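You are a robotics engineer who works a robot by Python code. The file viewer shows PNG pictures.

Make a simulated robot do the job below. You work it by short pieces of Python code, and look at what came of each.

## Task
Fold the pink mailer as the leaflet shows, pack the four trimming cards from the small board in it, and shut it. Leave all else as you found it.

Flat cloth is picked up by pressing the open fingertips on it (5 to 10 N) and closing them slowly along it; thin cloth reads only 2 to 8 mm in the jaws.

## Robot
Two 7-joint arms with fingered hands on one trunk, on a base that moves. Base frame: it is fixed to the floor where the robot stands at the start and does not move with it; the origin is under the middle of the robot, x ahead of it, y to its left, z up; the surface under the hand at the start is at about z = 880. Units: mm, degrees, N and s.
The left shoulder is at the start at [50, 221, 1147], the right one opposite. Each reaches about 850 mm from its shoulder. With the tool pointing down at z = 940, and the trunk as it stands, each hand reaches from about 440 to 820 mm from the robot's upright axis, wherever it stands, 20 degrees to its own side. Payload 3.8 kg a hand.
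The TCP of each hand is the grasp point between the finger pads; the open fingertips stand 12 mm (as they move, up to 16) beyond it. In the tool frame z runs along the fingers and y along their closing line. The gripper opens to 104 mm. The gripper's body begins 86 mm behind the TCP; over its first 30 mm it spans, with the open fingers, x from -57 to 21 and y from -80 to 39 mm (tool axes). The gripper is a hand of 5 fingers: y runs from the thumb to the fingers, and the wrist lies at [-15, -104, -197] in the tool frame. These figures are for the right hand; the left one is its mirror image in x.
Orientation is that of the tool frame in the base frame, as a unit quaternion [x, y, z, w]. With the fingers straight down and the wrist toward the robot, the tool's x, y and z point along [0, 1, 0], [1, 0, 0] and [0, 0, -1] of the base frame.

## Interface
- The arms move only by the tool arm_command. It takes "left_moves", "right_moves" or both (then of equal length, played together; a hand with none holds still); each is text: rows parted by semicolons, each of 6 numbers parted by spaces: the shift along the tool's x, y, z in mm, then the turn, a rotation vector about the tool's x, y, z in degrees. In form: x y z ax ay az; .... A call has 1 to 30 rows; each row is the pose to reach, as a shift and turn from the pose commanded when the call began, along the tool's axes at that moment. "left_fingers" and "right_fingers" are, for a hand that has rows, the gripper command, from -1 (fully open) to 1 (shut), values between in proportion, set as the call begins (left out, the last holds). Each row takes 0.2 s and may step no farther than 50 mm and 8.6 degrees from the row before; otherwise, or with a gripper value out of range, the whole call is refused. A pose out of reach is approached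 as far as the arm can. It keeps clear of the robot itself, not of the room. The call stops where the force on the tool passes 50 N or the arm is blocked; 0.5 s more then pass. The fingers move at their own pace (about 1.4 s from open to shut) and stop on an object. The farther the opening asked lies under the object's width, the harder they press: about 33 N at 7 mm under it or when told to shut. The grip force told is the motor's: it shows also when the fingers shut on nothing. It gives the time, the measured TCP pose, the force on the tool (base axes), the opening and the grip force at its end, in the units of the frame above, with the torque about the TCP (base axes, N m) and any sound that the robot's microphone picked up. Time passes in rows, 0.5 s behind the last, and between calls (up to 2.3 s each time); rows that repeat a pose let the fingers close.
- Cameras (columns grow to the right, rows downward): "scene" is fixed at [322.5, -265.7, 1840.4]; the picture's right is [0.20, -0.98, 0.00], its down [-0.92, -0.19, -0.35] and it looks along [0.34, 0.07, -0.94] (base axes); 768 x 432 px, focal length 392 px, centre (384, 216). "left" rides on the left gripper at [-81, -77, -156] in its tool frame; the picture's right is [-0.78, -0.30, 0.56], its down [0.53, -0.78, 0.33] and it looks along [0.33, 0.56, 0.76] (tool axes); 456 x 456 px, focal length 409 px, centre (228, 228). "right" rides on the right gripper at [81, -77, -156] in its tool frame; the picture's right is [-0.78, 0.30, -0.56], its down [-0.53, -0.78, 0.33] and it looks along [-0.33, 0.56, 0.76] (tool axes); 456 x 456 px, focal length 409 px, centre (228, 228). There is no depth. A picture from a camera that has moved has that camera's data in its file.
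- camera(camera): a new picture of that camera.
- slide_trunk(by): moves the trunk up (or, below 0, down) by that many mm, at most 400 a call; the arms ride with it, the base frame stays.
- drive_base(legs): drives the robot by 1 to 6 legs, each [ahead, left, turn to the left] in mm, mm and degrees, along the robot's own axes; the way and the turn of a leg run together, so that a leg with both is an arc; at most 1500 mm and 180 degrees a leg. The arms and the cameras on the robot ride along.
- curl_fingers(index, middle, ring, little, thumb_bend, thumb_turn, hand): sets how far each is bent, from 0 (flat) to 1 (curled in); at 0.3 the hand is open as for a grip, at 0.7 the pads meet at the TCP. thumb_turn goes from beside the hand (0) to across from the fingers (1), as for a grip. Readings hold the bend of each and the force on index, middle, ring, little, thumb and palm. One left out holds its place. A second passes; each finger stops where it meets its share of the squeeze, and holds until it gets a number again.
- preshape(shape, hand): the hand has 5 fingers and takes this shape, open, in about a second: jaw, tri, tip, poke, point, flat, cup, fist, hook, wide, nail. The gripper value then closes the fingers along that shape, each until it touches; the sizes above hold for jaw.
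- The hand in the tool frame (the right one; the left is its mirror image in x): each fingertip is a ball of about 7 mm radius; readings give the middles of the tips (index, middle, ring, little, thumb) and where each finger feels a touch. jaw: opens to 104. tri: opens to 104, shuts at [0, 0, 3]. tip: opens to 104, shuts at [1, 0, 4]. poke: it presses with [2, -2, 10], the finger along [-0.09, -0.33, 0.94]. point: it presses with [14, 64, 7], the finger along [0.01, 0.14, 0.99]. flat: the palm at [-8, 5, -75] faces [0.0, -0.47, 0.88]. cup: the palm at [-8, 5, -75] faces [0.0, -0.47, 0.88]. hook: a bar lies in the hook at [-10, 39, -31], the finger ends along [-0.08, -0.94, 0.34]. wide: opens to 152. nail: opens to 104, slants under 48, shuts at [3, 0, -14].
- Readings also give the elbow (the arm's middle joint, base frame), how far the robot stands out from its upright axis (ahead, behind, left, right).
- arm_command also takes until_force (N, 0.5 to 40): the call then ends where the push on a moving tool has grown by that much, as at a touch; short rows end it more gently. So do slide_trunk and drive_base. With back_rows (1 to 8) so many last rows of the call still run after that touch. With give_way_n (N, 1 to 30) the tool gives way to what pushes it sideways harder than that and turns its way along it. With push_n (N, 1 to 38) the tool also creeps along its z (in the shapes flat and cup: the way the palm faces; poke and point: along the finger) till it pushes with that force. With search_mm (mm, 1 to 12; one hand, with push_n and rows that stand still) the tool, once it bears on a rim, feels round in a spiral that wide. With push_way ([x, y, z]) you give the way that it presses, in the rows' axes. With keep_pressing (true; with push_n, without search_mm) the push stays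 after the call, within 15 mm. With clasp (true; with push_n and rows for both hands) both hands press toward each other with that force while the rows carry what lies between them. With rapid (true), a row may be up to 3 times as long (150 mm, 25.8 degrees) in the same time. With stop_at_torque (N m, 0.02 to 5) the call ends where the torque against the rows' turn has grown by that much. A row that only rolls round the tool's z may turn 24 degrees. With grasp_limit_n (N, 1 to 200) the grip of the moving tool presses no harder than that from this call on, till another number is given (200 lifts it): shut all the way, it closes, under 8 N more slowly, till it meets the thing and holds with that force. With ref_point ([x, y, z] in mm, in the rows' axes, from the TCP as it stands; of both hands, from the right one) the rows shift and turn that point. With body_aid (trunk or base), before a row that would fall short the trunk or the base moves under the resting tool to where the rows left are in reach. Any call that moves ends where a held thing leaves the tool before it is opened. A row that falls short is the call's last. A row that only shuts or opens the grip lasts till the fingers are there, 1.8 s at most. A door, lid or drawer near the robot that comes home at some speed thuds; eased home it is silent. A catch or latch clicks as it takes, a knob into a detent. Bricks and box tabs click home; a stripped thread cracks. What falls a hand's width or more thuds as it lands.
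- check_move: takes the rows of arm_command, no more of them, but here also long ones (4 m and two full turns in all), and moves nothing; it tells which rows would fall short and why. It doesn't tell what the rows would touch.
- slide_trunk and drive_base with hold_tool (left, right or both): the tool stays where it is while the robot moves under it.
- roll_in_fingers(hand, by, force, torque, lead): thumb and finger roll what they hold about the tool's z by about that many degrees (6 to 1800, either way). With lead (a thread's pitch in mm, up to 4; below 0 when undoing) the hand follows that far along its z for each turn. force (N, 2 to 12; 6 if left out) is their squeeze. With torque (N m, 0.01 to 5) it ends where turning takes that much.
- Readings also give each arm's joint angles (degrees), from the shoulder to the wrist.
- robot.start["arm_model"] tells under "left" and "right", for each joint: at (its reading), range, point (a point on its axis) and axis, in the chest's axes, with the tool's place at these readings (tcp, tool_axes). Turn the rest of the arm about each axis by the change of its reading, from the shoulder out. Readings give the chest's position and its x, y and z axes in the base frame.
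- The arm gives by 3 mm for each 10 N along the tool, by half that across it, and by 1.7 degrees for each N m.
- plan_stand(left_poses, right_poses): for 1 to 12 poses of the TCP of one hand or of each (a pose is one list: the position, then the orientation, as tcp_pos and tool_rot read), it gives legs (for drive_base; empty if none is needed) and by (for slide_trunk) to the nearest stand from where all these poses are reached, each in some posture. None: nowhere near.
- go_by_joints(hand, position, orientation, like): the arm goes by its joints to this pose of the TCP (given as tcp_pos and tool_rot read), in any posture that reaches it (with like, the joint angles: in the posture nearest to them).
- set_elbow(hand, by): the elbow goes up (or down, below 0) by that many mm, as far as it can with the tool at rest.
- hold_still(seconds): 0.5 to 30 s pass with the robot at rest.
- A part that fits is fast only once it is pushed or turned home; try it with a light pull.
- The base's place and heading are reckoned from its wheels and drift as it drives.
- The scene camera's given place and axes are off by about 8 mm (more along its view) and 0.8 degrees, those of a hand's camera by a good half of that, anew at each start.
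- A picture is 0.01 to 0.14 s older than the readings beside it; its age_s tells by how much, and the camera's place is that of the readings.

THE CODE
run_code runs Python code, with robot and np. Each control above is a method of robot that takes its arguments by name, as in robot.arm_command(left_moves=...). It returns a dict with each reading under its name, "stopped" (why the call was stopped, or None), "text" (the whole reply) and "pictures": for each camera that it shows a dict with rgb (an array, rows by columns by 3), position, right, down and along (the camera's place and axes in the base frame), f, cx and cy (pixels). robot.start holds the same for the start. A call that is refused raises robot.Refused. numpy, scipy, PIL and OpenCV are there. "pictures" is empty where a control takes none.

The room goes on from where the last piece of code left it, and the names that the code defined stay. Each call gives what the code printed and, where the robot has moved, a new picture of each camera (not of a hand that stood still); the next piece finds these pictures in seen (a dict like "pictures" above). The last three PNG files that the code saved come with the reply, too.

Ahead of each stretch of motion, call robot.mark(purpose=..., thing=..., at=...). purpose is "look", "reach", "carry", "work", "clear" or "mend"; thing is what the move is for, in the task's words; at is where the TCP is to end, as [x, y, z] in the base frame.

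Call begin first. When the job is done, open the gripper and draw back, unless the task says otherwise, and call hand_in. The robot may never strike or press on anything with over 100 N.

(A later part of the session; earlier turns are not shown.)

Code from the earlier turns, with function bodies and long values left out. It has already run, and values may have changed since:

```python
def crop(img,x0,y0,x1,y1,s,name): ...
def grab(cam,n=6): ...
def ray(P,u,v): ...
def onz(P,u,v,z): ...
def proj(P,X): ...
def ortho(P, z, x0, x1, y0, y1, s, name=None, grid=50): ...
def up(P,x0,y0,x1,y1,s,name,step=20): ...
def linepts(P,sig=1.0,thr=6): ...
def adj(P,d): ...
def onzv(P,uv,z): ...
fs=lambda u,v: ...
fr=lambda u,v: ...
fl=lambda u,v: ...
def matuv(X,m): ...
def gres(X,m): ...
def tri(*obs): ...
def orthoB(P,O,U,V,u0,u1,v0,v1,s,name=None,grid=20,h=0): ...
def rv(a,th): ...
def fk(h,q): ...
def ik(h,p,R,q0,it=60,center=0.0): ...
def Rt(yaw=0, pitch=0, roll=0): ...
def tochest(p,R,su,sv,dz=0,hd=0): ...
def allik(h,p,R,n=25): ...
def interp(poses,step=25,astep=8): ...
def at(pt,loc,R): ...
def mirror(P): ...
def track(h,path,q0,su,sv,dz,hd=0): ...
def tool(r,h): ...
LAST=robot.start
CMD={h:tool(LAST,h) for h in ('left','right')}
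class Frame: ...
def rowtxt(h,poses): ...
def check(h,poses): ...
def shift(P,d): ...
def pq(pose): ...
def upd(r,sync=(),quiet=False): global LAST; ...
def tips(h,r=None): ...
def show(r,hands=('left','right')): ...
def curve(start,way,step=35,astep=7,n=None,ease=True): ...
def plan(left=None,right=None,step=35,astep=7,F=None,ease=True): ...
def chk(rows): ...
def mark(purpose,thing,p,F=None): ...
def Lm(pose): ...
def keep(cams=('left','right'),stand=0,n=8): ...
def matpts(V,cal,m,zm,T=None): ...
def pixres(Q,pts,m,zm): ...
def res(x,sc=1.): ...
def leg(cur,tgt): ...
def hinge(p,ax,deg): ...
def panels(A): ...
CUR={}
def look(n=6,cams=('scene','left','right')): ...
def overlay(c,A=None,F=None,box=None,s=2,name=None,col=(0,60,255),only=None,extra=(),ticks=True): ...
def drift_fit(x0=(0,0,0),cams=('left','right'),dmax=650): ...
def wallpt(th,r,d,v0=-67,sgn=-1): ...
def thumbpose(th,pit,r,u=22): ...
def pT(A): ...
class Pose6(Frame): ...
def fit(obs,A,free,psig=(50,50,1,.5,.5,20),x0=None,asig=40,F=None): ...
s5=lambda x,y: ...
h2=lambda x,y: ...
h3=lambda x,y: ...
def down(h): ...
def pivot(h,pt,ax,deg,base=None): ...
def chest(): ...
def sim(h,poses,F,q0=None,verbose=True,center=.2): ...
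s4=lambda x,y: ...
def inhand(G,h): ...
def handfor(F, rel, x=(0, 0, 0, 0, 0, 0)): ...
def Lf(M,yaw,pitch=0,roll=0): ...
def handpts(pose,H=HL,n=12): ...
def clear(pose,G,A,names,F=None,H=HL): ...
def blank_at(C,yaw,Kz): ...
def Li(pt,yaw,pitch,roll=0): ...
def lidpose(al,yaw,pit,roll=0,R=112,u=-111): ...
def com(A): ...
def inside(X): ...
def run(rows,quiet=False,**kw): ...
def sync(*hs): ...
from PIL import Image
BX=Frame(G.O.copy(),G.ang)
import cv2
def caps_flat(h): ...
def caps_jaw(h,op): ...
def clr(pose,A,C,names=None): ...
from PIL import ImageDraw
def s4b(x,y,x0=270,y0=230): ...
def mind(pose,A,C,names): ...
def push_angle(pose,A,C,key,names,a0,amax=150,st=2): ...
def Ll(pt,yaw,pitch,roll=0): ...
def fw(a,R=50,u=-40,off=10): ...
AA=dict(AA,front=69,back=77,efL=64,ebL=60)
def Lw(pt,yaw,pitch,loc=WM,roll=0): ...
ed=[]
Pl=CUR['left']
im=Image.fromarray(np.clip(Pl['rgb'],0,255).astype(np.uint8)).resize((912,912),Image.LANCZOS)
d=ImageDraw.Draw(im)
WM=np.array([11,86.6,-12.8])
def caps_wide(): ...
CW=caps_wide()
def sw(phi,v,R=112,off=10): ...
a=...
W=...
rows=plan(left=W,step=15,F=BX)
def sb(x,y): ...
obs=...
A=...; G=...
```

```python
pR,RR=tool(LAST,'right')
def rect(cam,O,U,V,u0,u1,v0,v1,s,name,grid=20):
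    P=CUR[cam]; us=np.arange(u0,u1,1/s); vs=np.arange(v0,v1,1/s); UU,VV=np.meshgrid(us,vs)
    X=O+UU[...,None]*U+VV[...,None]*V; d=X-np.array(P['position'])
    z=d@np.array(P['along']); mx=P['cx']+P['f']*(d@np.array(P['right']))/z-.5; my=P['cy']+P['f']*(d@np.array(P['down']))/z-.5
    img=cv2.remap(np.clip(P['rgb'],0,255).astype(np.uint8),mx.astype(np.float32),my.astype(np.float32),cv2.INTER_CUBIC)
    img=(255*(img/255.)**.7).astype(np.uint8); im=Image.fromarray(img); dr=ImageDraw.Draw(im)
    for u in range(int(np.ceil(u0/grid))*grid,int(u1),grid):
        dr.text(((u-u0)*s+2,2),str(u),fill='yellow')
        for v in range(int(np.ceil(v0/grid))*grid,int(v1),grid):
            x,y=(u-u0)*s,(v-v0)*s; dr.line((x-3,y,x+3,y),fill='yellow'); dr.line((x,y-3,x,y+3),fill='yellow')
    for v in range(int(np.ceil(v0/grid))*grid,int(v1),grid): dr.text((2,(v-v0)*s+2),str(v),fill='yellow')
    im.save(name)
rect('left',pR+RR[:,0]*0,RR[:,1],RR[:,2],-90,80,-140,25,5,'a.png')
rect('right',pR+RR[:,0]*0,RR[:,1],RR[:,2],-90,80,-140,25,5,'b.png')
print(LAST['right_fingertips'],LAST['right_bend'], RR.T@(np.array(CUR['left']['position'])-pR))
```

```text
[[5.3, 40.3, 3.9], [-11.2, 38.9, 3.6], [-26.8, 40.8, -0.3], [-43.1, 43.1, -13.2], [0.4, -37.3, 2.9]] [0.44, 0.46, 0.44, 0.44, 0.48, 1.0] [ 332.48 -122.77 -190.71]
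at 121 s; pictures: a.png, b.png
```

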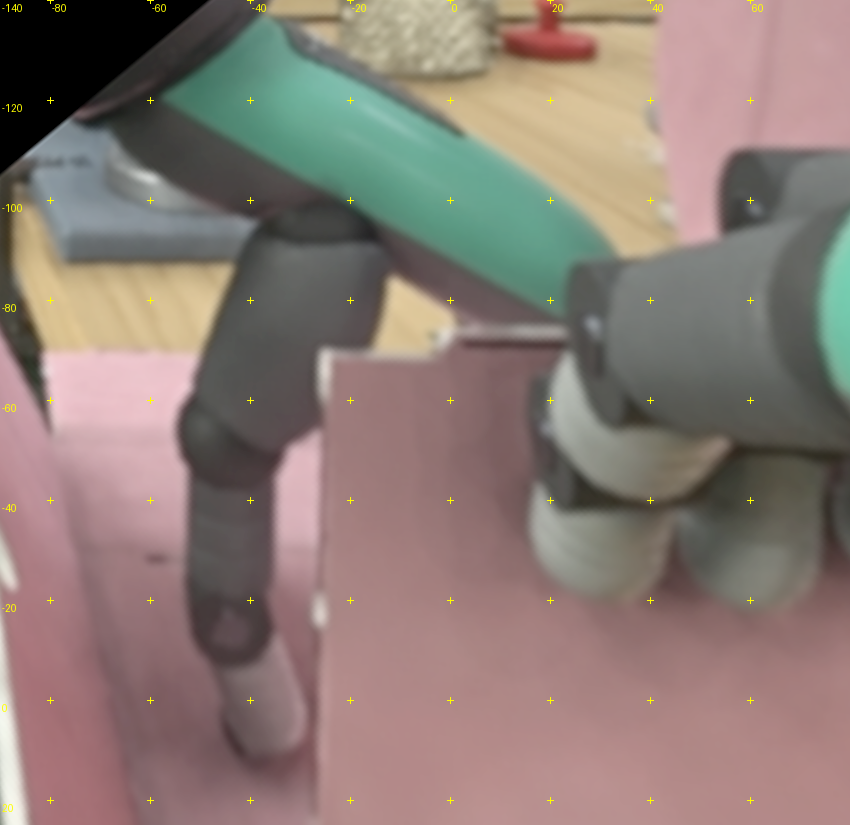

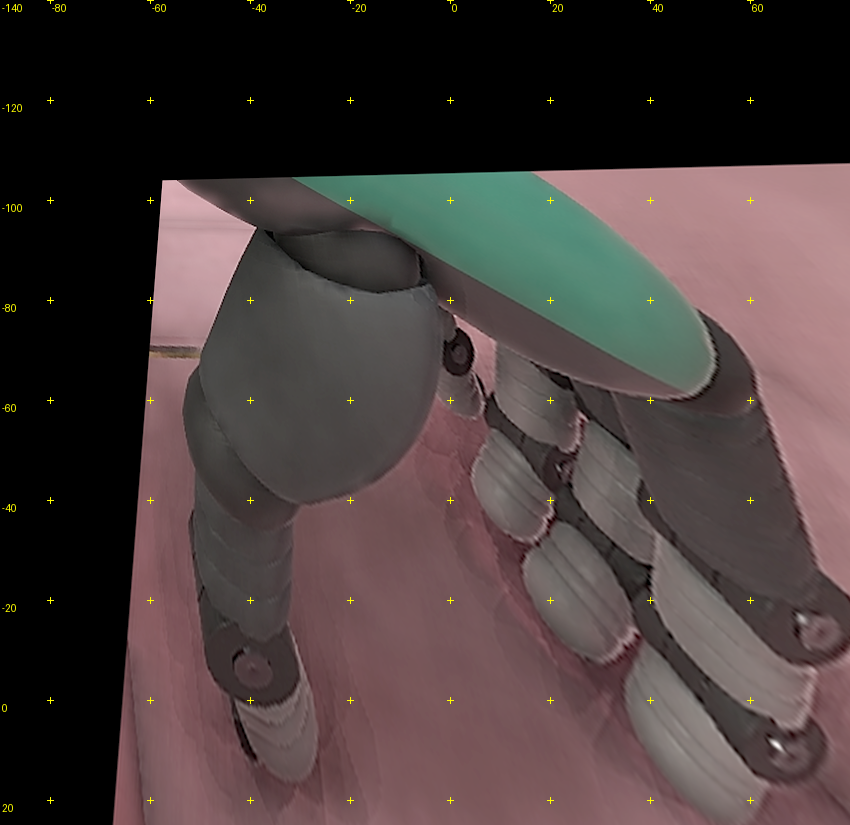

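```python
def caps_jaw(h,op):
    s=-1 if h=='left' else 1
    yt=7+op/2
    I=lambda a:np.interp(op,[0,62,104],a)
    C={}
    for k,x,xb,dz,dy in [('i',6,8,0,0),('m',-11,-10,0,0),('r',-28,-28,-4,1),('l',-43,-45,-18,2)]:
        C[k]=([(x,yt+dy,4+dz),(x,I([25,52,65]),I([-4,-10,-15])+dz),((x+xb)/2,I([44,56,60]),I([-24,-32,-37])+dz*.6),(xb,30,-70)],[7,8,9,10])
    C['t']=([(0,-yt,3),(0,I([-20,-44,-58]),I([-11,-14,-17])),(0,I([-34,-44,-47]),I([-46,-51,-56]))],[7,8.5,9])
    C['e']=([(0,I([-28,-36,-39]),I([-62,-66,-69])),(0,-26,-88)],[16,15])
    C['p']=([(5,5,-92),(-40,5,-92)],[16,16])
    return {k:(np.array(p,float)*[s,1,1],r) for k,(p,r) in C.items()}
def Rf(pt,yaw,pitch,loc=(-2,44,4)):
    R=Rt(yaw,pitch); return (np.array(pt,float)-R@np.array(loc,float),R)
CR=caps_jaw('right',73)
A1=dict(AA,front=66,back=74,sideL=46,topL=3,efL=66,ebL=64)
WR=[Rf((26,34,34),-2,-5),Rf((26,8,60),-1,-10),Rf((26,-26,56),0,-10),Rf((26,-29,34),0,-10),Rf((26,-18,15),0,-10),Rf((26,0,12),0,-10)]
c0=BX.invp(CMD['right'])
up_=[BX.w((np.array([22,-3,z]),c0[1])) for z in (8,20)]
rr=up_+list(curve(up_[-1],[BX.w(w) for w in WR],step=18))+[BX.w(Rf((26,0,z),0,-10)) for z in (4,-3)]
a=66
for p in rr:
    p=BX.invp(p); f=p[0]+p[1]@[-2,44,4]
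    if f[1]<5 and f[2]<40: a=push_angle(p,A1,{'t':CR['t']},'front',['front'],a,st=1)
    print(f.round(),a,clr(p,dict(A1,front=a),CR,['front','back','lid','efR','ebR','wingR','tuck']))
CL=caps_jaw('left',50); LF=np.array([2,32,4.])
WL=[(np.array([-218,-22,70.]),Li((0,0,0),90,24)[1]),(np.array([-240,-24,54.]),Li((0,0,0),90,35)[1])]
print(clr(WL[-1],A1,CL))
sim('right',WR,BX); sim('left',WL,BX)
```

```text
[26. 41.  3.] 66 {'i': '10 back@1.0', 'm': '11 back@1.0', 'r': '13 back@1.0', 'l': '17 back@1.0', 't': '14 front@0.0', 'e': '41 front@0.0', 'p': '64 lid@0.0'}
[26. 41. 15.] 66 {'i': '14 back@1.0', 'm': '15 back@1.0', 'r': '16 back@1.0', 'l': '21 back@1.0', 't': '19 front@0.0', 'e': '46 front@0.0', 'p': '64 lid@0.0'}
[26. 39. 23.] 66 {'i': '17 back@1.0', 'm': '18 back@1.0', 'r': '20 back@1.0', 'l': '23 lid@2.0', 't': '21 front@0.0', 'e': '51 front@0.0', 'p': '63 lid@0.0'}
[26. 32. 37.] 66 {'i': '26 lid@2.0', 'm': '27 lid@2.0', 'r': '27 lid@2.0', 'l': '27 lid@2.0', 't': '23 front@0.0', 'e': '62 front@0.0', 'p': '65 lid@0.0'}
[26. 23. 51.] 66 {'i': '34 lid@2.0', 'm': '35 lid@2.0', 'r': '35 lid@2.0', 'l': '34 lid@2.0', 't': '22 front@0.0', 'e': '72 front@0.0', 'p': '70 lid@0.0'}
[26.  9. 60.] 66 {'i': '47 lid@2.0', 'm': '48 lid@2.0', 'r': '48 lid@2.0', 'l': '46 lid@2.0', 't': '17 front@0.0', 'e': '77 front@0.0', 'p': '81 lid@0.0'}
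[26. -9. 59.] 66 {'i': '65 lid@2.0', 'm': '65 lid@2.0', 'r': '65 lid@2.0', 'l': '64 lid@2.0', 't': '11 front@0.0', 'e': '71 front@0.0', 'p': '99 lid@0.0'}
[ 26. -26.  55.] 66 {'i': '52 front@0.0', 'm': '52 front@0.0', 'r': '55 front@0.0', 'l': '64 front@0.0', 't': '16 front@0.0', 'e': '66 front@0.0', 'p': '93 front@0.0'}
[ 26. -29.  38.] 66 {'i': '43 front@0.0', 'm': '43 front@0.0', 'r': '46 front@0.0', 'l': '54 front@0.0', 't': '12 front@0.1', 'e': '48 front@0.0', 'p': '76 front@0.0'}
[ 26. -24.  21.] 66 {'i': '40 front@0.0', 'm': '40 front@0.0', 'r': '43 front@0.0', 'l': '52 front@0.0', 't': '6 front@1.1', 'e': '31 front@0.0', 'p': '64 front@0.0'}
[26. -9. 13.] 77 {'i': '52 front@0.0', 'm': '52 front@0.0', 'r': '54 front@0.0', 'l': '60 back@2.0', 't': '-0 front@1.4', 'e': '19 front@0.0', 'p': '57 front@0.0'}
[26.  0. 12.] 87 {'i': '50 back@2.0', 'm': '50 back@2.0', 'r': '50 back@2.0', 'l': '51 back@2.0', 't': '0 front@1.5', 'e': '17 front@0.0', 'p': '54 front@0.0'}
[26.  0.  4.] 89 {'i': '47 back@2.0', 'm': '47 back@2.0', 'r': '48 back@2.0', 'l': '49 back@2.0', 't': '0 front@1.8', 'e': '9 front@0.0', 'p': '47 front@0.0'}
[26.  0. -3.] 90 {'i': '46 back@2.0', 'm': '46 back@2.0', 'r': '46 back@2.0', 'l': '47 back@2.0', 't': '-0 front@1.9', 'e': '2 front@0.0', 'p': '41 front@0.0'}
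{'i': '-1 innL@1.4', 'm': '1 innL@1.2', 'r': '2 innL@1.1', 'l': '9 innL@1.0', 't': '83 innL@0.0', 'e': '89 innL@0.0', 'p': '78 innL@0.0'}
  e0 m23 [44, 37, -63, 121, 26, -88, 61] reach 357 elbow [ 310. -269.  192.]
  e0 m19 [51, 39, -65, 125, 37, -93, 64] reach 339 elbow [ 322. -255.  219.]
  e0 m12 [53, 44, -71, 132, 37, -91, 69] reach 309 elbow [ 339. -264.  234.]
  e0 m13 [54, 45, -76, 131, 35, -88, 71] reach 313 elbow [ 343. -266.  237.]
  e0 m17 [55, 44, -79, 127, 34, -84, 71] reach 330 elbow [ 340. -263.  236.]
  e0 m21 [57, 43, -79, 123, 35, -82, 70] reach 347 elbow [ 336. -254.  239.]
  e0 m30 [1, 68, -15, 114, 121, -56, -75] reach 389 elbow [-566. -284.  251.]
  e0 m39 [-9, 55, -2, 105, 125, -67, -87] reach 424 elbow [-543. -318.  200.]
at 121 s; pictures: none, as the robot has not moved
```

```python
WL[-1]=(np.array([-243,-24,54.]),WL[-1][1])
rl=list(curve(CMD['left'],[BX.w(w) for w in WL],n=7))
rr2=[CMD['right']]*7+up_+list(curve(up_[-1],[BX.w(w) for w in WR],step=21))+[BX.w(Rf((26,0,z),0,-10)) for z in (3,-5)]
rows={'left':rl+[rl[-1]]*(len(rr2)-len(rl)),'right':rr2}
if chk(rows):
    mark('mend','pink mailer: hold front wall upright',Rf((26,0,7),0,-10)[0],BX)
    r=run(rows,left_fingers=1-2*50/152,right_fingers=1-2*73/104)
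    look()
    Aa=dict(A1,front=86)
    overlay('scene',Aa,BX,box=(270,210,510,390),s=4,name='a.png')
    overlay('left',Aa,BX,s=2,name='b.png')
    overlay('right',Aa,BX,s=2,name='c.png')
    print(r['left_fingertips'])
```

```text
20 rows: every row is in reach
t 127.1 stopped: None | chest z 1253.4 | robot [44.3, -128.6, -14.6]
   right_touch [[10.2, 44.5, 10.7], [-8.7, 42.6, 12.2], None, None, [0.4, -39.4, -22.4]]
  left tcp(box) [-242.8  -27.5   55. ] err [ 0.2 -3.5  1. ] 0.3 F(box) [ 0.7 -0.  -0.1] T [-0.03  0.01 -0.01] open 50.1 ff [0.0, 0.0, 0.0, 0.1, 0.0, 0.0]
     q [-8, 67, -11, 106, 139, -59, -96] tips [[-214, -35, 71], [-214, -16, 70], [-216, 1, 74], [-222, 15, 85], [-268, -28, 34]]
  right tcp(box) [ 23.9 -40.5  18. ] err [-0.1  2.1 11.4] 2.4 F(box) [ 3.5 -6.1 24.3] T [ 0.95  0.05 -0.15] open 74.1 ff [17.3, 5.3, 0.0, 0.0, 1.5, 0.0]
     q [35, 38, -60, 124, 23, -88, 58] tips [[18, 1, 9], [36, 2, 8], [52, 2, 12], [67, 7, 26], [24, -84, 21]]
[[-7.0, 32.1, 3.6], [11.1, 31.7, 4.3], [28.8, 32.9, 0.6], [42.6, 34.7, -12.5], [-0.6, -33.0, 2.6]]
at 127 s; pictures: scene, right, left, a.png, b.png, c.png
```

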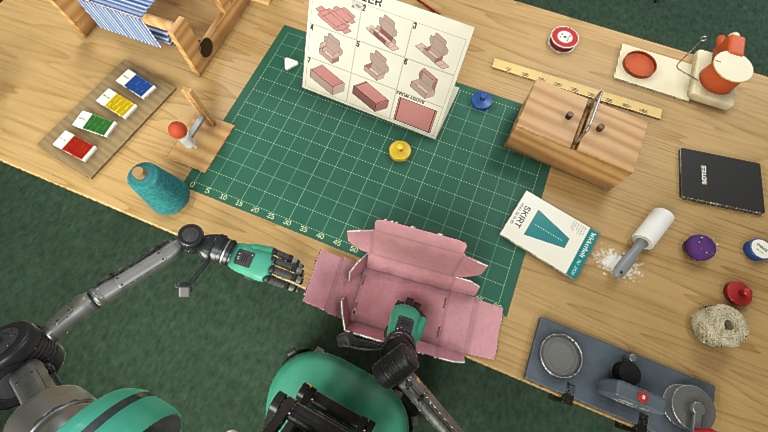

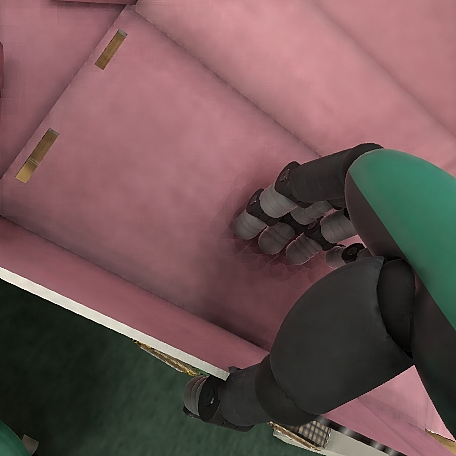

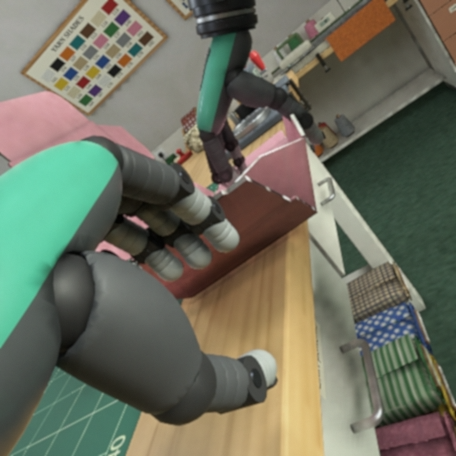

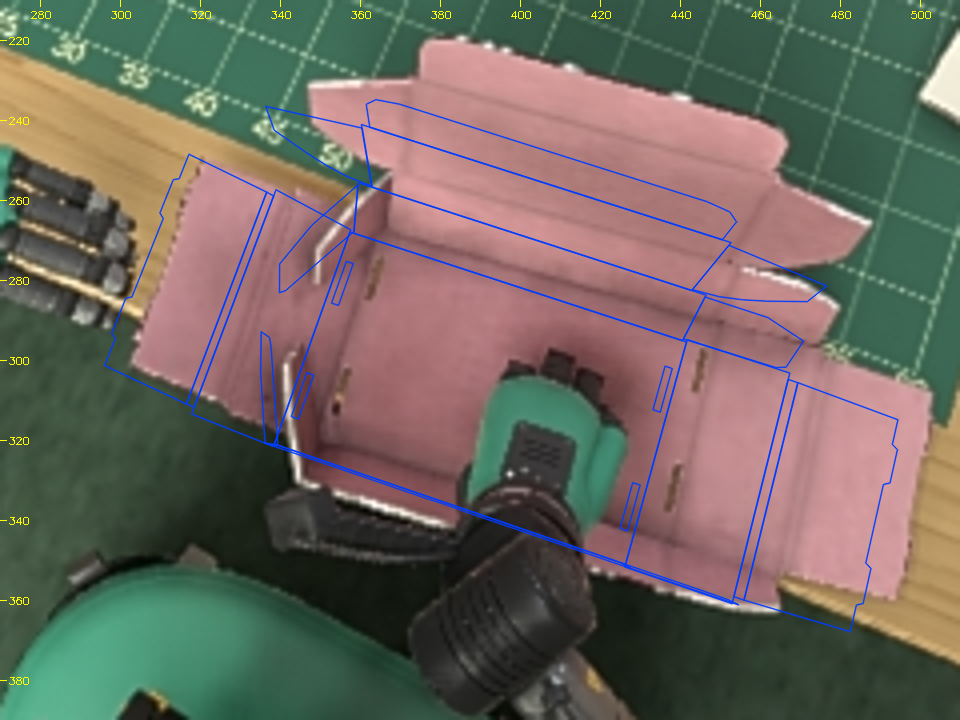

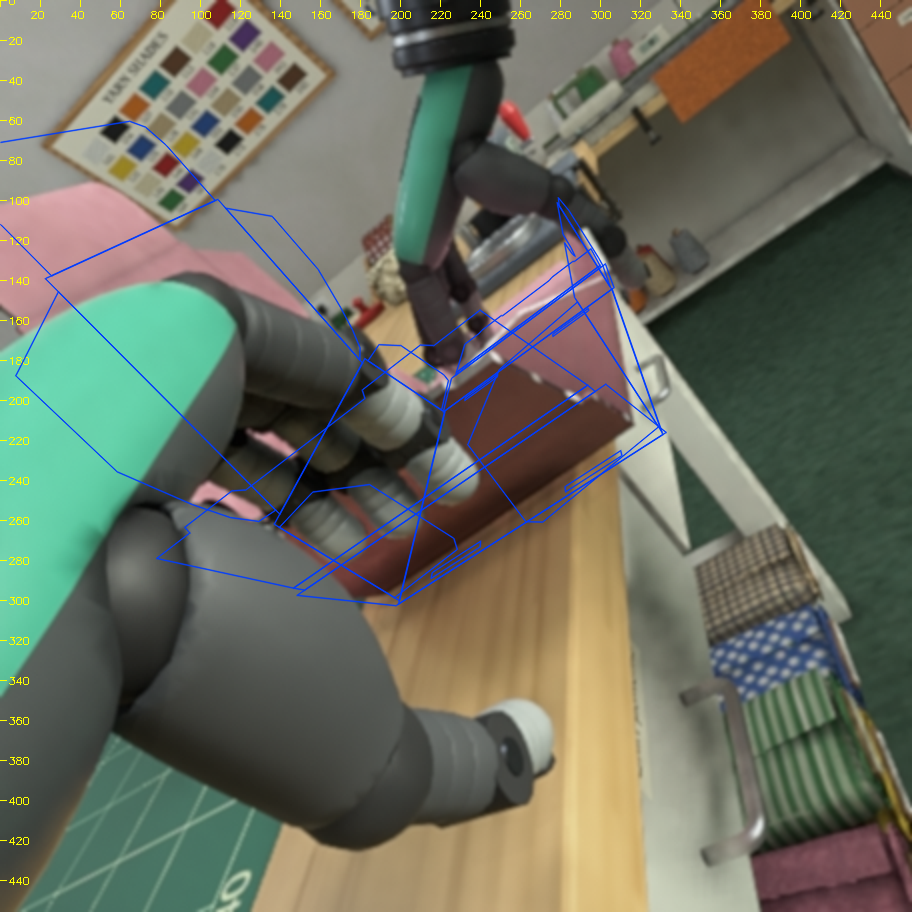

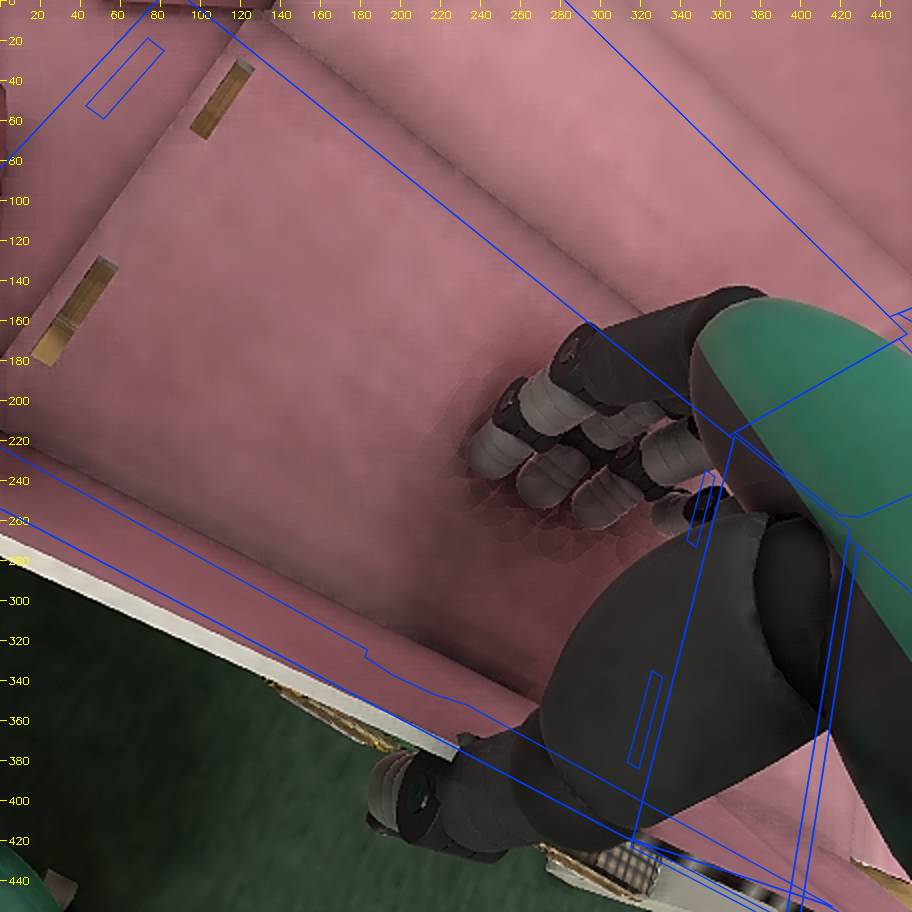

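```python
obs=[('right',h2(245,62),'floor',(-101.7,47)),('right',h2(198,134),'floor',(-101.7,23)),('right',h2(108,262),'floor',(-101.7,-23)),('right',h2(42,362),'floor',(-101.7,-47)),('right',h2(268,20),'floor',(-105.5,67)),
('right',h2(464,740),'front',(-10,-130)),('right',h2(0,535),'front',(-105,-130),(0,-130)),
('scene',sb(699,370),'floor',(101.7,35)),('scene',sb(674,488),'floor',(101.7,-35)),('scene',sb(374,277),'floor',(-101.7,35)),('scene',sb(341,391),'floor',(-101.7,-35)),
('scene',sb(932,393),'innR',(240,62)),('scene',sb(892,601),'innR',(240,-62)),('scene',sb(309,87),'wingL',(-151.5,236)),('scene',sb(872,223),'wingR',(151.5,236)),('scene',sb(838,305),'ebR',(168,112)),('scene',sb(133,362),'innL',(-240,-62)),('scene',sb(200,166),'innL',(-240,62)),
('scene',sb(300,485),'front',(-105.5,-130)),('scene',sb(287,363),'efL',(-143,-126.5)),('scene',sb(318,250),'ebL',(-168,112)),('scene',sb(390,174),'back',(-105.5,128)),('left',h2(632,424),'sideL',(-108,-68.5))]
G,A=fit(obs,dict(A1,front=68,back=70,sideL=42),['front','back','lid','sideL','efL','ebL'],psig=(40,40,1.5,0.6,0.6,10),x0=(22,10,0,0,0,2),F=BX)
print(inside(G.O), [round(float(np.ravel(inside(G.p((u,v,0))))[0])) for u,v in [(-108,-67),(108,-67),(-108,67),(108,67),(240,-62),(240,62)]])
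print([G.inv(t).round() for t in tips('right')]); print([G.inv(t).round() for t in tips('left')])
overlay('scene',A,G,box=(270,210,510,390),s=4,name='a.png')
overlay('right',A,G,s=2,name='c.png')
overlay('left',A,G,s=2,name='b.png')
```

```text
pose [20.3 15.   0.7  0.3  0.1  2.4] {'front': '67.7±0.7', 'back': '69.9±0.9', 'lid': '15.0±1.7', 'sideL': '36.9±1.0', 'efL': '62.8±1.6', 'ebL': '63.3±1.1'} res [-2.7  4.  -1.2 -0.2 -4.   4.1 -1.3 -2.2 -3.8 -2.1 -0.4  2.1  2.   1.3 -0.9  0.6 -1.8  1.9 -0.   1.5 -1.1  2.3 -3.   4.3 -0.6  0.3 -4.8  0.6  6.4
  2.1  2.7 -2.4  1.6  1.4 -7.7  0.6 -6.7  0.4 27.  -0.3  0.3  1.9 -1.8  1.2 -0.9]
[53.36] [-26, 0, 107, 133, 21, 144]
[array([ -3., -14.,   8.]), array([ 15., -14.,   7.]), array([ 31., -14.,  12.]), array([ 46., -10.,  25.]), array([ -0., -99.,  21.])]
[array([-237.,  -39.,   69.]), array([-236.,  -21.,   69.]), array([-236.,   -3.,   72.]), array([-242.,   11.,   84.]), array([-290.,  -30.,   33.])]
at 127 s; pictures: a.png, c.png, b.png
```

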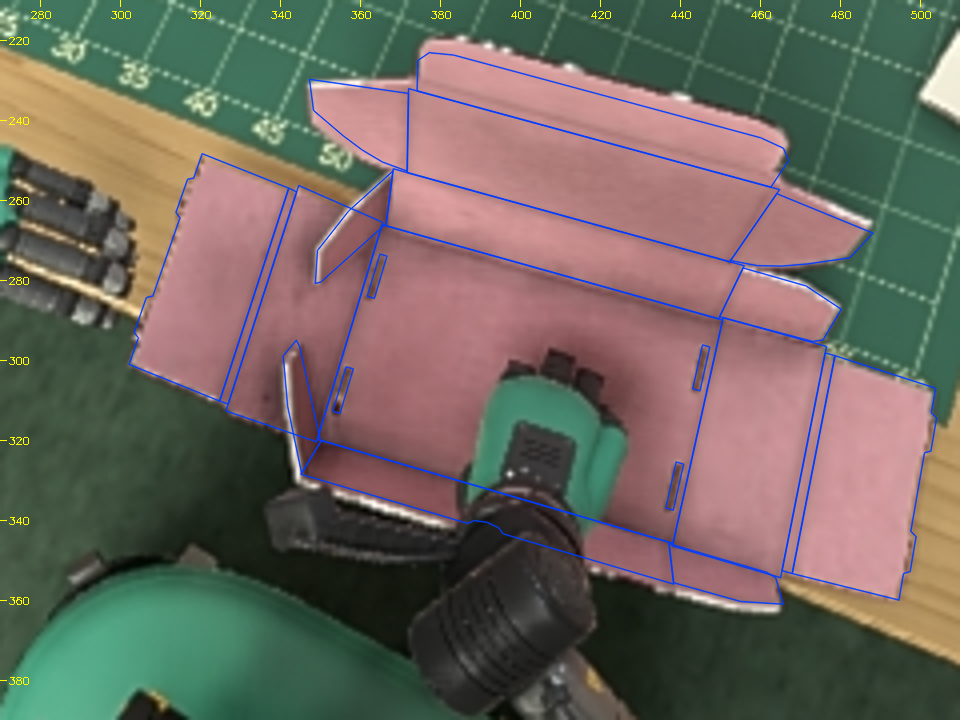

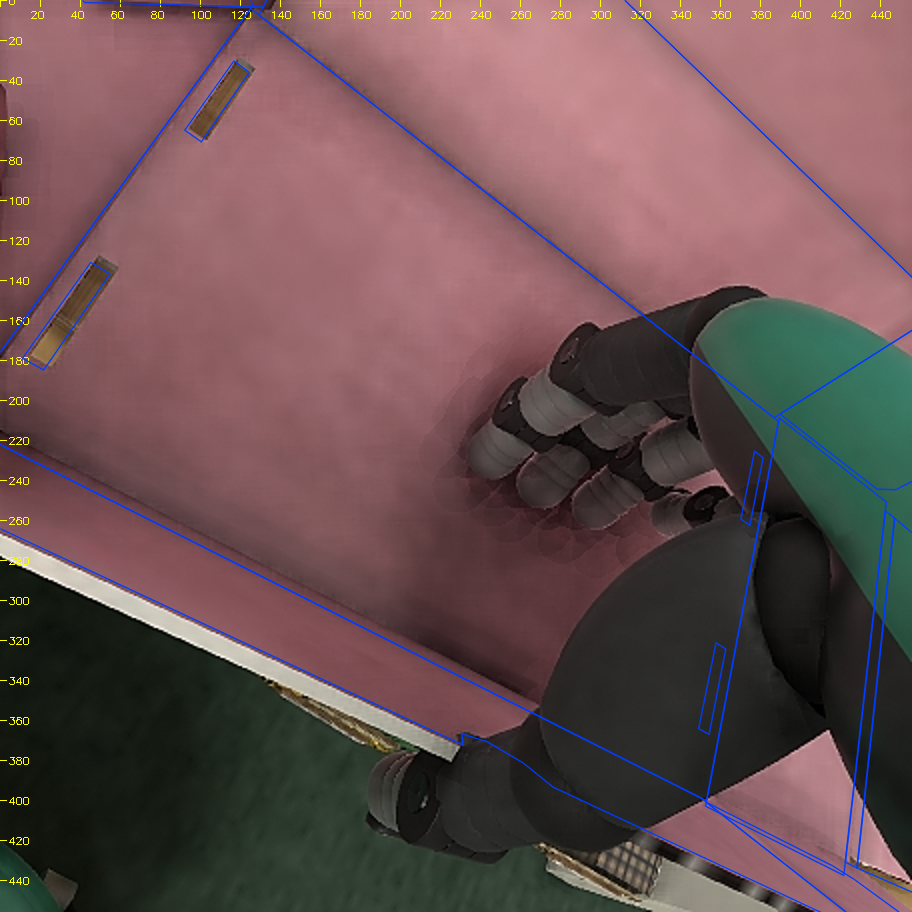

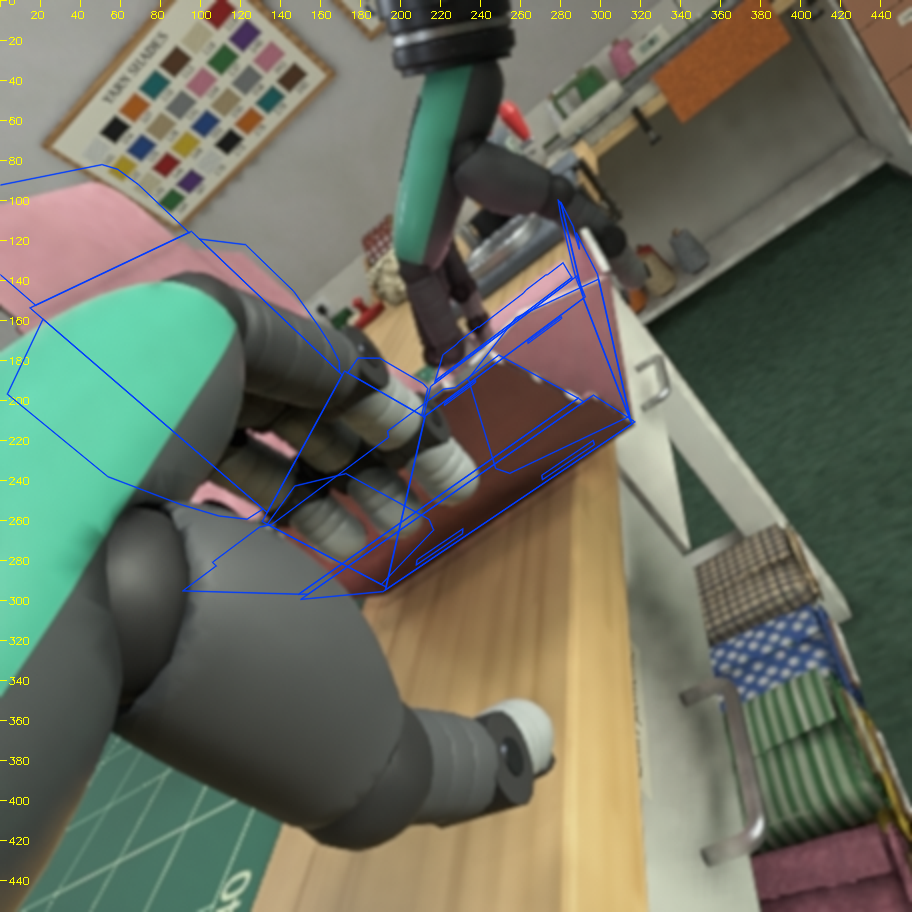

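```python
BX=Frame(G.O.copy(),G.ang); BX.O[2]=882.3
AA=dict(A,topL=2); print({k:round(float(v)) for k,v in AA.items() if v})
def LR(pitch,yaw=90): return Li((0,0,0),yaw,pitch)[1]
def pinch_pose(phi,bend,v=-12,dep=8,pitch=None,back=0):
    # outer wall+strip at phi, inner panel at phi+bend; pad centres dep beyond the second top crease
    a=np.radians(phi); b=np.radians(phi+bend)
    h=np.array([-108-70*np.cos(a),v,70*np.sin(a)]); d=np.array([-np.cos(b),0,np.sin(b)]); n=np.array([-np.sin(b),0,-np.cos(b)])
    pt=h+d*(dep+back)+n*1.5
    R=LR(90-phi-bend if pitch is None else pitch)
    return (pt-R@np.array([0,0,3.5]),R)
print(BX.invp(CMD['left'])[0])
W=[(np.array([-258,-20,86.]),LR(46)),pinch_pose(37,1.5,back=72),pinch_pose(37,1.5,back=35),pinch_pose(37,1.5)]
rows=plan(left=W,step=16,F=BX)
for p in rows['left']:
    p=BX.invp(p); print(p[0].round(),clr(p,AA,CL))
sim('left',W,BX)
C0=caps_jaw('left',3)
for phi,b,pit in [(37,1.5,None),(30,20,25),(20,45,8),(12,65,-4)]:
    p=pinch_pose(phi,b,pitch=pit); print(phi,b,p[0].round(),clr(p,dict(AA,sideL=phi,topL=0,innL=b),C0,['efL','ebL','sideL','innL','wingL']))
sim('left',[p],BX)
```

```text
{'front': 68, 'back': 70, 'lid': 15, 'efL': 63, 'ebL': 63, 'ebR': -1, 'sideL': 37, 'topL': 2}
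[-264.69  -27.73   53.7 ]
[-264.  -26.   61.] {'i': '12 innL@0.5', 'm': '13 innL@0.5', 'r': '16 innL@0.1', 'l': '25 innL@0.0', 't': '76 innL@0.0', 'e': '99 innL@0.0', 'p': '98 innL@1.0'}
[-262.  -23.   76.] {'i': '16 innL@0.0', 'm': '19 innL@0.0', 'r': '23 innL@0.0', 'l': '34 innL@0.0', 't': '66 innL@0.0', 'e': '101 innL@0.0', 'p': '107 innL@1.0'}
[-255.  -19.   88.] {'i': '23 innL@0.0', 'm': '26 innL@0.0', 'r': '30 innL@0.0', 'l': '41 innL@0.0', 't': '54 innL@0.0', 'e': '97 innL@0.0', 'p': '110 innL@0.0'}
[-241.  -14.   92.] {'i': '24 innL@0.0', 'm': '26 innL@0.0', 'r': '29 innL@0.0', 'l': '39 innL@0.0', 't': '40 innL@0.0', 'e': '85 innL@0.0', 'p': '102 innL@1.0'}
[-226.  -12.   92.] {'i': '27 innL@0.0', 'm': '28 innL@0.0', 'r': '30 innL@0.0', 'l': '37 innL@0.0', 't': '26 innL@0.0', 'e': '71 innL@0.0', 'p': '91 innL@1.0'}
[-214.  -12.   83.] {'i': '25 innL@0.0', 'm': '25 innL@0.0', 'r': '26 innL@0.0', 'l': '30 innL@0.0', 't': '22 innL@0.0', 'e': '57 innL@0.0', 'p': '75 innL@1.0'}
[-204.  -12.   72.] {'i': '23 innL@0.0', 'm': '23 innL@0.0', 'r': '24 innL@0.0', 'l': '25 innL@0.0', 't': '24 innL@0.0', 'e': '45 innL@0.0', 'p': '60 innL@1.0'}
[-192.  -12.   62.] {'i': '23 innL@0.0', 'm': '23 innL@0.0', 'r': '24 innL@0.0', 'l': '25 innL@0.0', 't': '24 innL@0.0', 'e': '34 innL@0.0', 'p': '45 innL@1.0'}
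[-180.  -12.   53.] {'i': '22 efL@0.0', 'm': '23 innL@0.0', 'r': '24 innL@0.0', 'l': '25 innL@0.0', 't': '24 innL@0.0', 'e': '24 innL@0.0', 'p': '30 innL@1.0'}
[-174.  -12.   48.] {'i': '16 efL@0.0', 'm': '23 innL@0.0', 'r': '19 ebL@0.0', 'l': '22 innL@3.0', 't': '24 innL@0.0', 'e': '21 innL@0.0', 'p': '22 innL@1.0'}
  e0 m33 [-10, 49, 3, 103, 131, -71, -89] reach 431 elbow [-560. -321.  177.]
  e0 m39 [-6, 37, 5, 102, 124, -76, -86] reach 439 elbow [-514. -320.  135.]
  e0 m39 [-4, 30, 3, 100, 118, -76, -86] reach 445 elbow [-484. -320.  116.]
  e0 m39 [-2, 25, 0, 97, 113, -76, -87] reach 454 elbow [-461. -319.  104.]
37 1.5 [-174.  -12.   48.] {'i': '0 innL@0.0', 'm': '0 innL@0.0', 'r': '1 innL@0.0', 'l': '2 innL@0.0', 't': '-0 innL@0.0', 'e': '13 innL@0.0', 'p': '22 innL@1.0'}
30 20 [-176.  -12.   43.] {'i': '-0 innL@0.0', 'm': '-0 innL@0.0', 'r': '2 innL@0.0', 'l': '6 innL@0.0', 't': '-0 innL@0.0', 'e': '3 innL@0.0', 'p': '28 innL@1.0'}
20 45 [-179.  -12.   34.] {'i': '-1 innL@0.0', 'm': '-1 innL@0.0', 'r': '2 innL@0.0', 'l': '4 ebL@1.8', 't': '-1 innL@0.0', 'e': '2 innL@0.0', 'p': '29 innL@1.0'}
12 65 [-179.  -12.   26.] {'i': '-3 efL@1.9', 'm': '-1 innL@0.0', 'r': '-0 ebL@1.9', 'l': '-9 ebL@2.0', 't': '-1 innL@0.0', 'e': '2 innL@0.0', 'p': '29 innL@1.0'}
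  e0 m30 [32, 52, -45, 114, 76, -68, -35] reach 387 elbow [-533. -195.  212.]
at 127 s; pictures: none, as the robot has not moved
```

```python
if chk(rows):
    mark('reach','pink mailer: left inner wall',W[-1][0],BX)
    r=run(rows,left_fingers=1-2*34/152)
    look()
    overlay('scene',AA,BX,box=(270,210,510,390),s=4,name='a.png')
    overlay('left',AA,BX,s=2,name='b.png')
```

```text
10 rows: every row is in reach
t 129.7 stopped: None | chest z 1253.1 | robot [44.3, -128.6, -14.6]
   right_touch [[8.5, 44.8, 11.2], [-10.4, 41.5, 11.2], None, None, None]
  left tcp(box) [-174.8  -14.6   50.8] err [-1.  -2.6  2.7] 0.6 F(box) [-0.3  0.3  0.2] T [-0.01  0.01  0.02] open 32.2 ff [0.0, 0.1, 0.0, 0.0, 0.0, 0.1]
     q [0, 44, -16, 99, 134, -61, -98] tips [[-157, -21, 67], [-156, -4, 67], [-160, 13, 71], [-167, 28, 80], [-188, -15, 29]]
  right tcp(box) [  2.5 -54.1  16.7] err [ 1.2  3.6 10.4] 2.4 F(box) [ 2.2 -4.  22.9] T [ 0.9   0.04 -0.14] open 70.3 ff [16.1, 7.0, 0.0, 0.0, 0.0, 0.0]
     q [35, 38, -60, 124, 23, -88, 58] tips [[-1, -14, 7], [15, -14, 8], [32, -12, 11], [47, -12, 23], [1, -97, 19]]
at 130 s; pictures: scene, right, left, a.png, b.png
```

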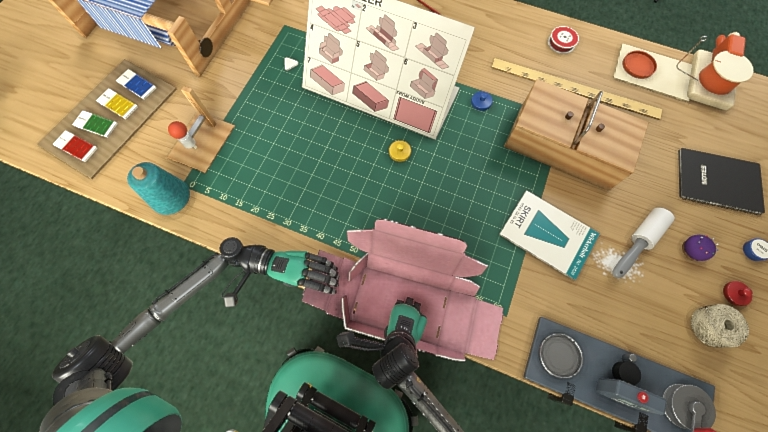

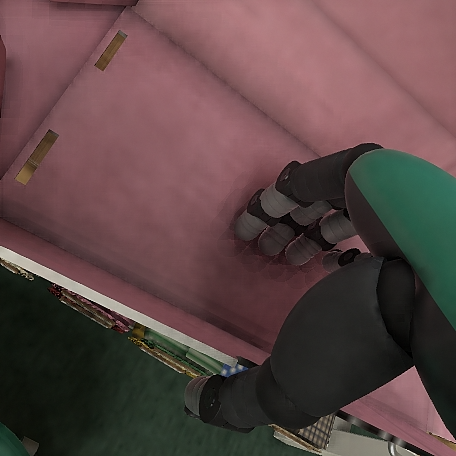

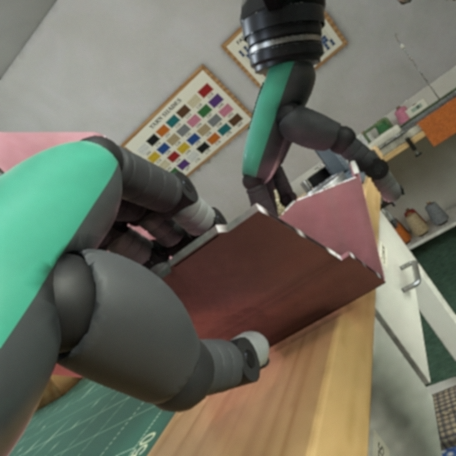

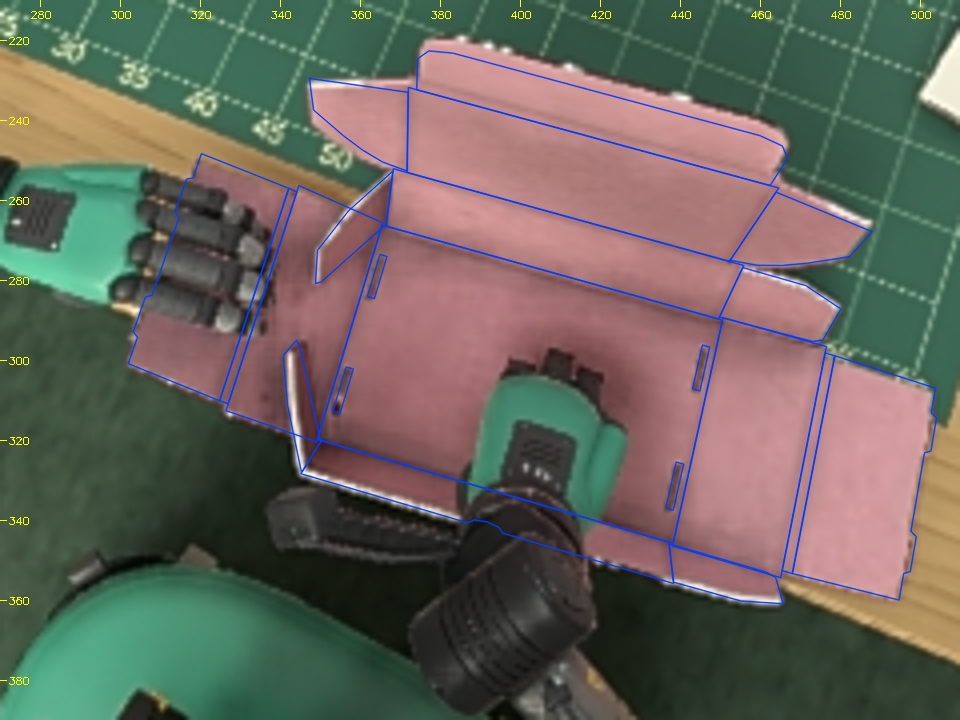

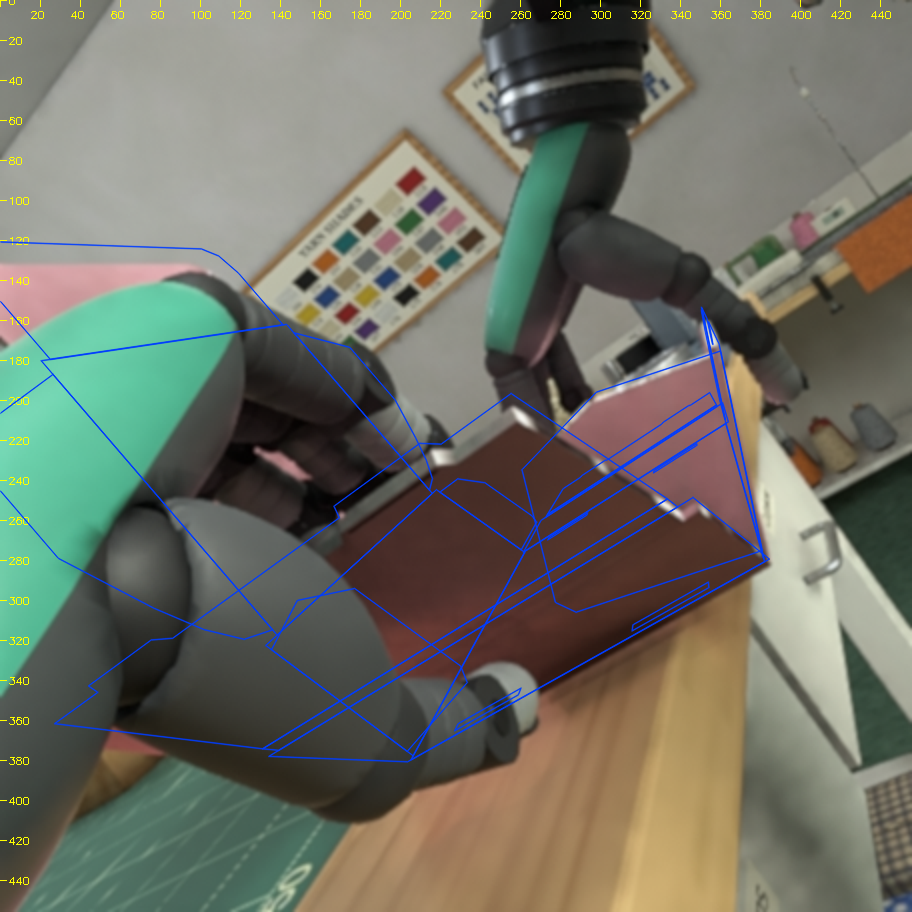

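```python
obs=[('left',h2(515,405),'innL',(-240,-62)),('left',h2(436,448),'innL',(-243.5,-45)),('left',h2(700,508),'sideL',(-172,-68.5)),('left',h2(768,562),'sideL',(-108,-68.5)),('left',h2(330,522),'innL',(-243.5,-25)),
('scene',sb(133,362),'innL',(-240,-62)),('scene',sb(200,166),'innL',(-240,62)),('scene',sb(374,277),'floor',(-101.7,35)),('scene',sb(341,391),'floor',(-101.7,-35)),('right',h2(245,62),'floor',(-101.7,47)),('right',h2(108,262),'floor',(-101.7,-23)),('right',h2(0,478),'front',(-105,-130),(0,-130)),('right',h2(476,712),'front',(-10,-130))]
G,A=fit(obs,dict(AA,front=72),['front','sideL','topL'],psig=(3,3,1.5,0.3,0.3,1),F=BX)
pL,RL=tool(LAST,'left'); T=pT(A)
for nm,q in [('innL',(-240,-12)),('innL',(-178,-12))]:
    X=G.p((T[nm]@np.r_[q,-1.5,1])[:3]); print(nm,q,(RL.T@(X-pL)).round(1))
```

```text
pose [0.1 1.3 0.7 0.8 0.  0. ] {'front': '73.8±0.7', 'sideL': '34.4±0.8', 'topL': '5.0±1.3'} res [ 0.4 -0.2 -5.3  2.2 -1.4  0.8 -1.  -0.1  2.3 -3.  -3.7  0.8 -0.3 -8.1  2.3 -1.3  2.  -2.4 -3.5  2.4 -5.3  3.5 -0.4  1.3  0.1]
innL (-240, -12) [  3.1  -2.6 -48.2]
innL (-178, -12) [ 3.2 -3.6 13.8]
at 130 s; pictures: none, as the robot has not moved
```

```python
meas=BX.invp(tool(LAST,'left')); c=BX.invp(CMD['left']); off=c[0]-meas[0]
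p0=(c[0]+c[1]@[0,-3,4.],c[1])
cre=np.array([0,0,9.5]); h0=p0[0]+p0[1]@cre; print(h0-off, np.degrees(np.arctan2((h0-off)[2],-108-(h0-off)[0])), np.hypot((h0-off)[2],-108-(h0-off)[0]))
hb=h0-off; r0=np.hypot(hb[2],-108-hb[0]); ph0=np.degrees(np.arctan2(hb[2],-108-hb[0]))
def bendpose(phi,pitch):
    R=LR(pitch); h=np.array([-108-r0*np.cos(np.radians(phi)),h0[1],r0*np.sin(np.radians(phi))])+[off[0],0,off[2]]
    return (h-R@cre,R)
n=9
B=[bendpose(ph0+(16-ph0)*k/n,51.5+(2-51.5)*k/n) for k in range(1,n+1)]
rows={'left':[BX.w(p0)]*4+[BX.w(b) for b in B]}
if chk(rows):
    mark('work','pink mailer: left inner wall crease',B[-1][0],BX)
    r=run(rows,left_fingers=1,grasp_limit_n=22)
    look()
    Aa=dict(AA,front=73,sideL=16,topL=3,innL=50)
    overlay('scene',Aa,BX,box=(270,210,510,390),s=4,name='a.png')
    overlay('left',Aa,BX,s=2,name='b.png')
    up(CUR['left'],200,100,400,330,4,'c.png')
```

```text
[-166.14  -14.62   40.05] 34.56096371695954 70.59658405262061
13 rows: every row is in reach
t 133.0 stopped: None | chest z 1254.1 | robot [44.4, -128.6, -14.6]
   left_touch [[-4.9, 2.2, 3.5], [13.5, 2.7, 9.1], [28.0, 1.1, 0.9], None, [0.4, -1.9, 1.5]]
   right_touch [[12.0, 55.1, 9.3], [-8.3, 42.4, 10.4], None, None, None]
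  left tcp(box) [-175.3  -14.6   28.3] err [-0.1 -2.6  2. ] 0.9 F(box) [ 2.7 -0.6  2.2] T [ 0.08 -0.16 -0.21] open 0.0 ff [9.2, 9.4, 5.0, 0.1, 20.8, 0.1]
     q [30, 56, -43, 115, 82, -61, -40] tips [[-169, -21, 26], [-168, -3, 25], [-171, 14, 29], [-172, 28, 41], [-182, -15, 25]]
  right tcp(box) [  2.  -54.   16.7] err [ 0.7  3.7 10.4] 2.5 F(box) [ 0.  -1.8 22.4] T [ 0.9  -0.2  -0.06] open 74.1 ff [4.1, 18.6, 0.1, 0.1, 0.0, 0.0]
     q [35, 37, -60, 124, 23, -88, 58] tips [[-4, -3, 7], [15, -14, 8], [32, -12, 11], [46, -13, 23], [0, -99, 19]]
at 133 s; pictures: scene, right, left, a.png, b.png, c.png
```

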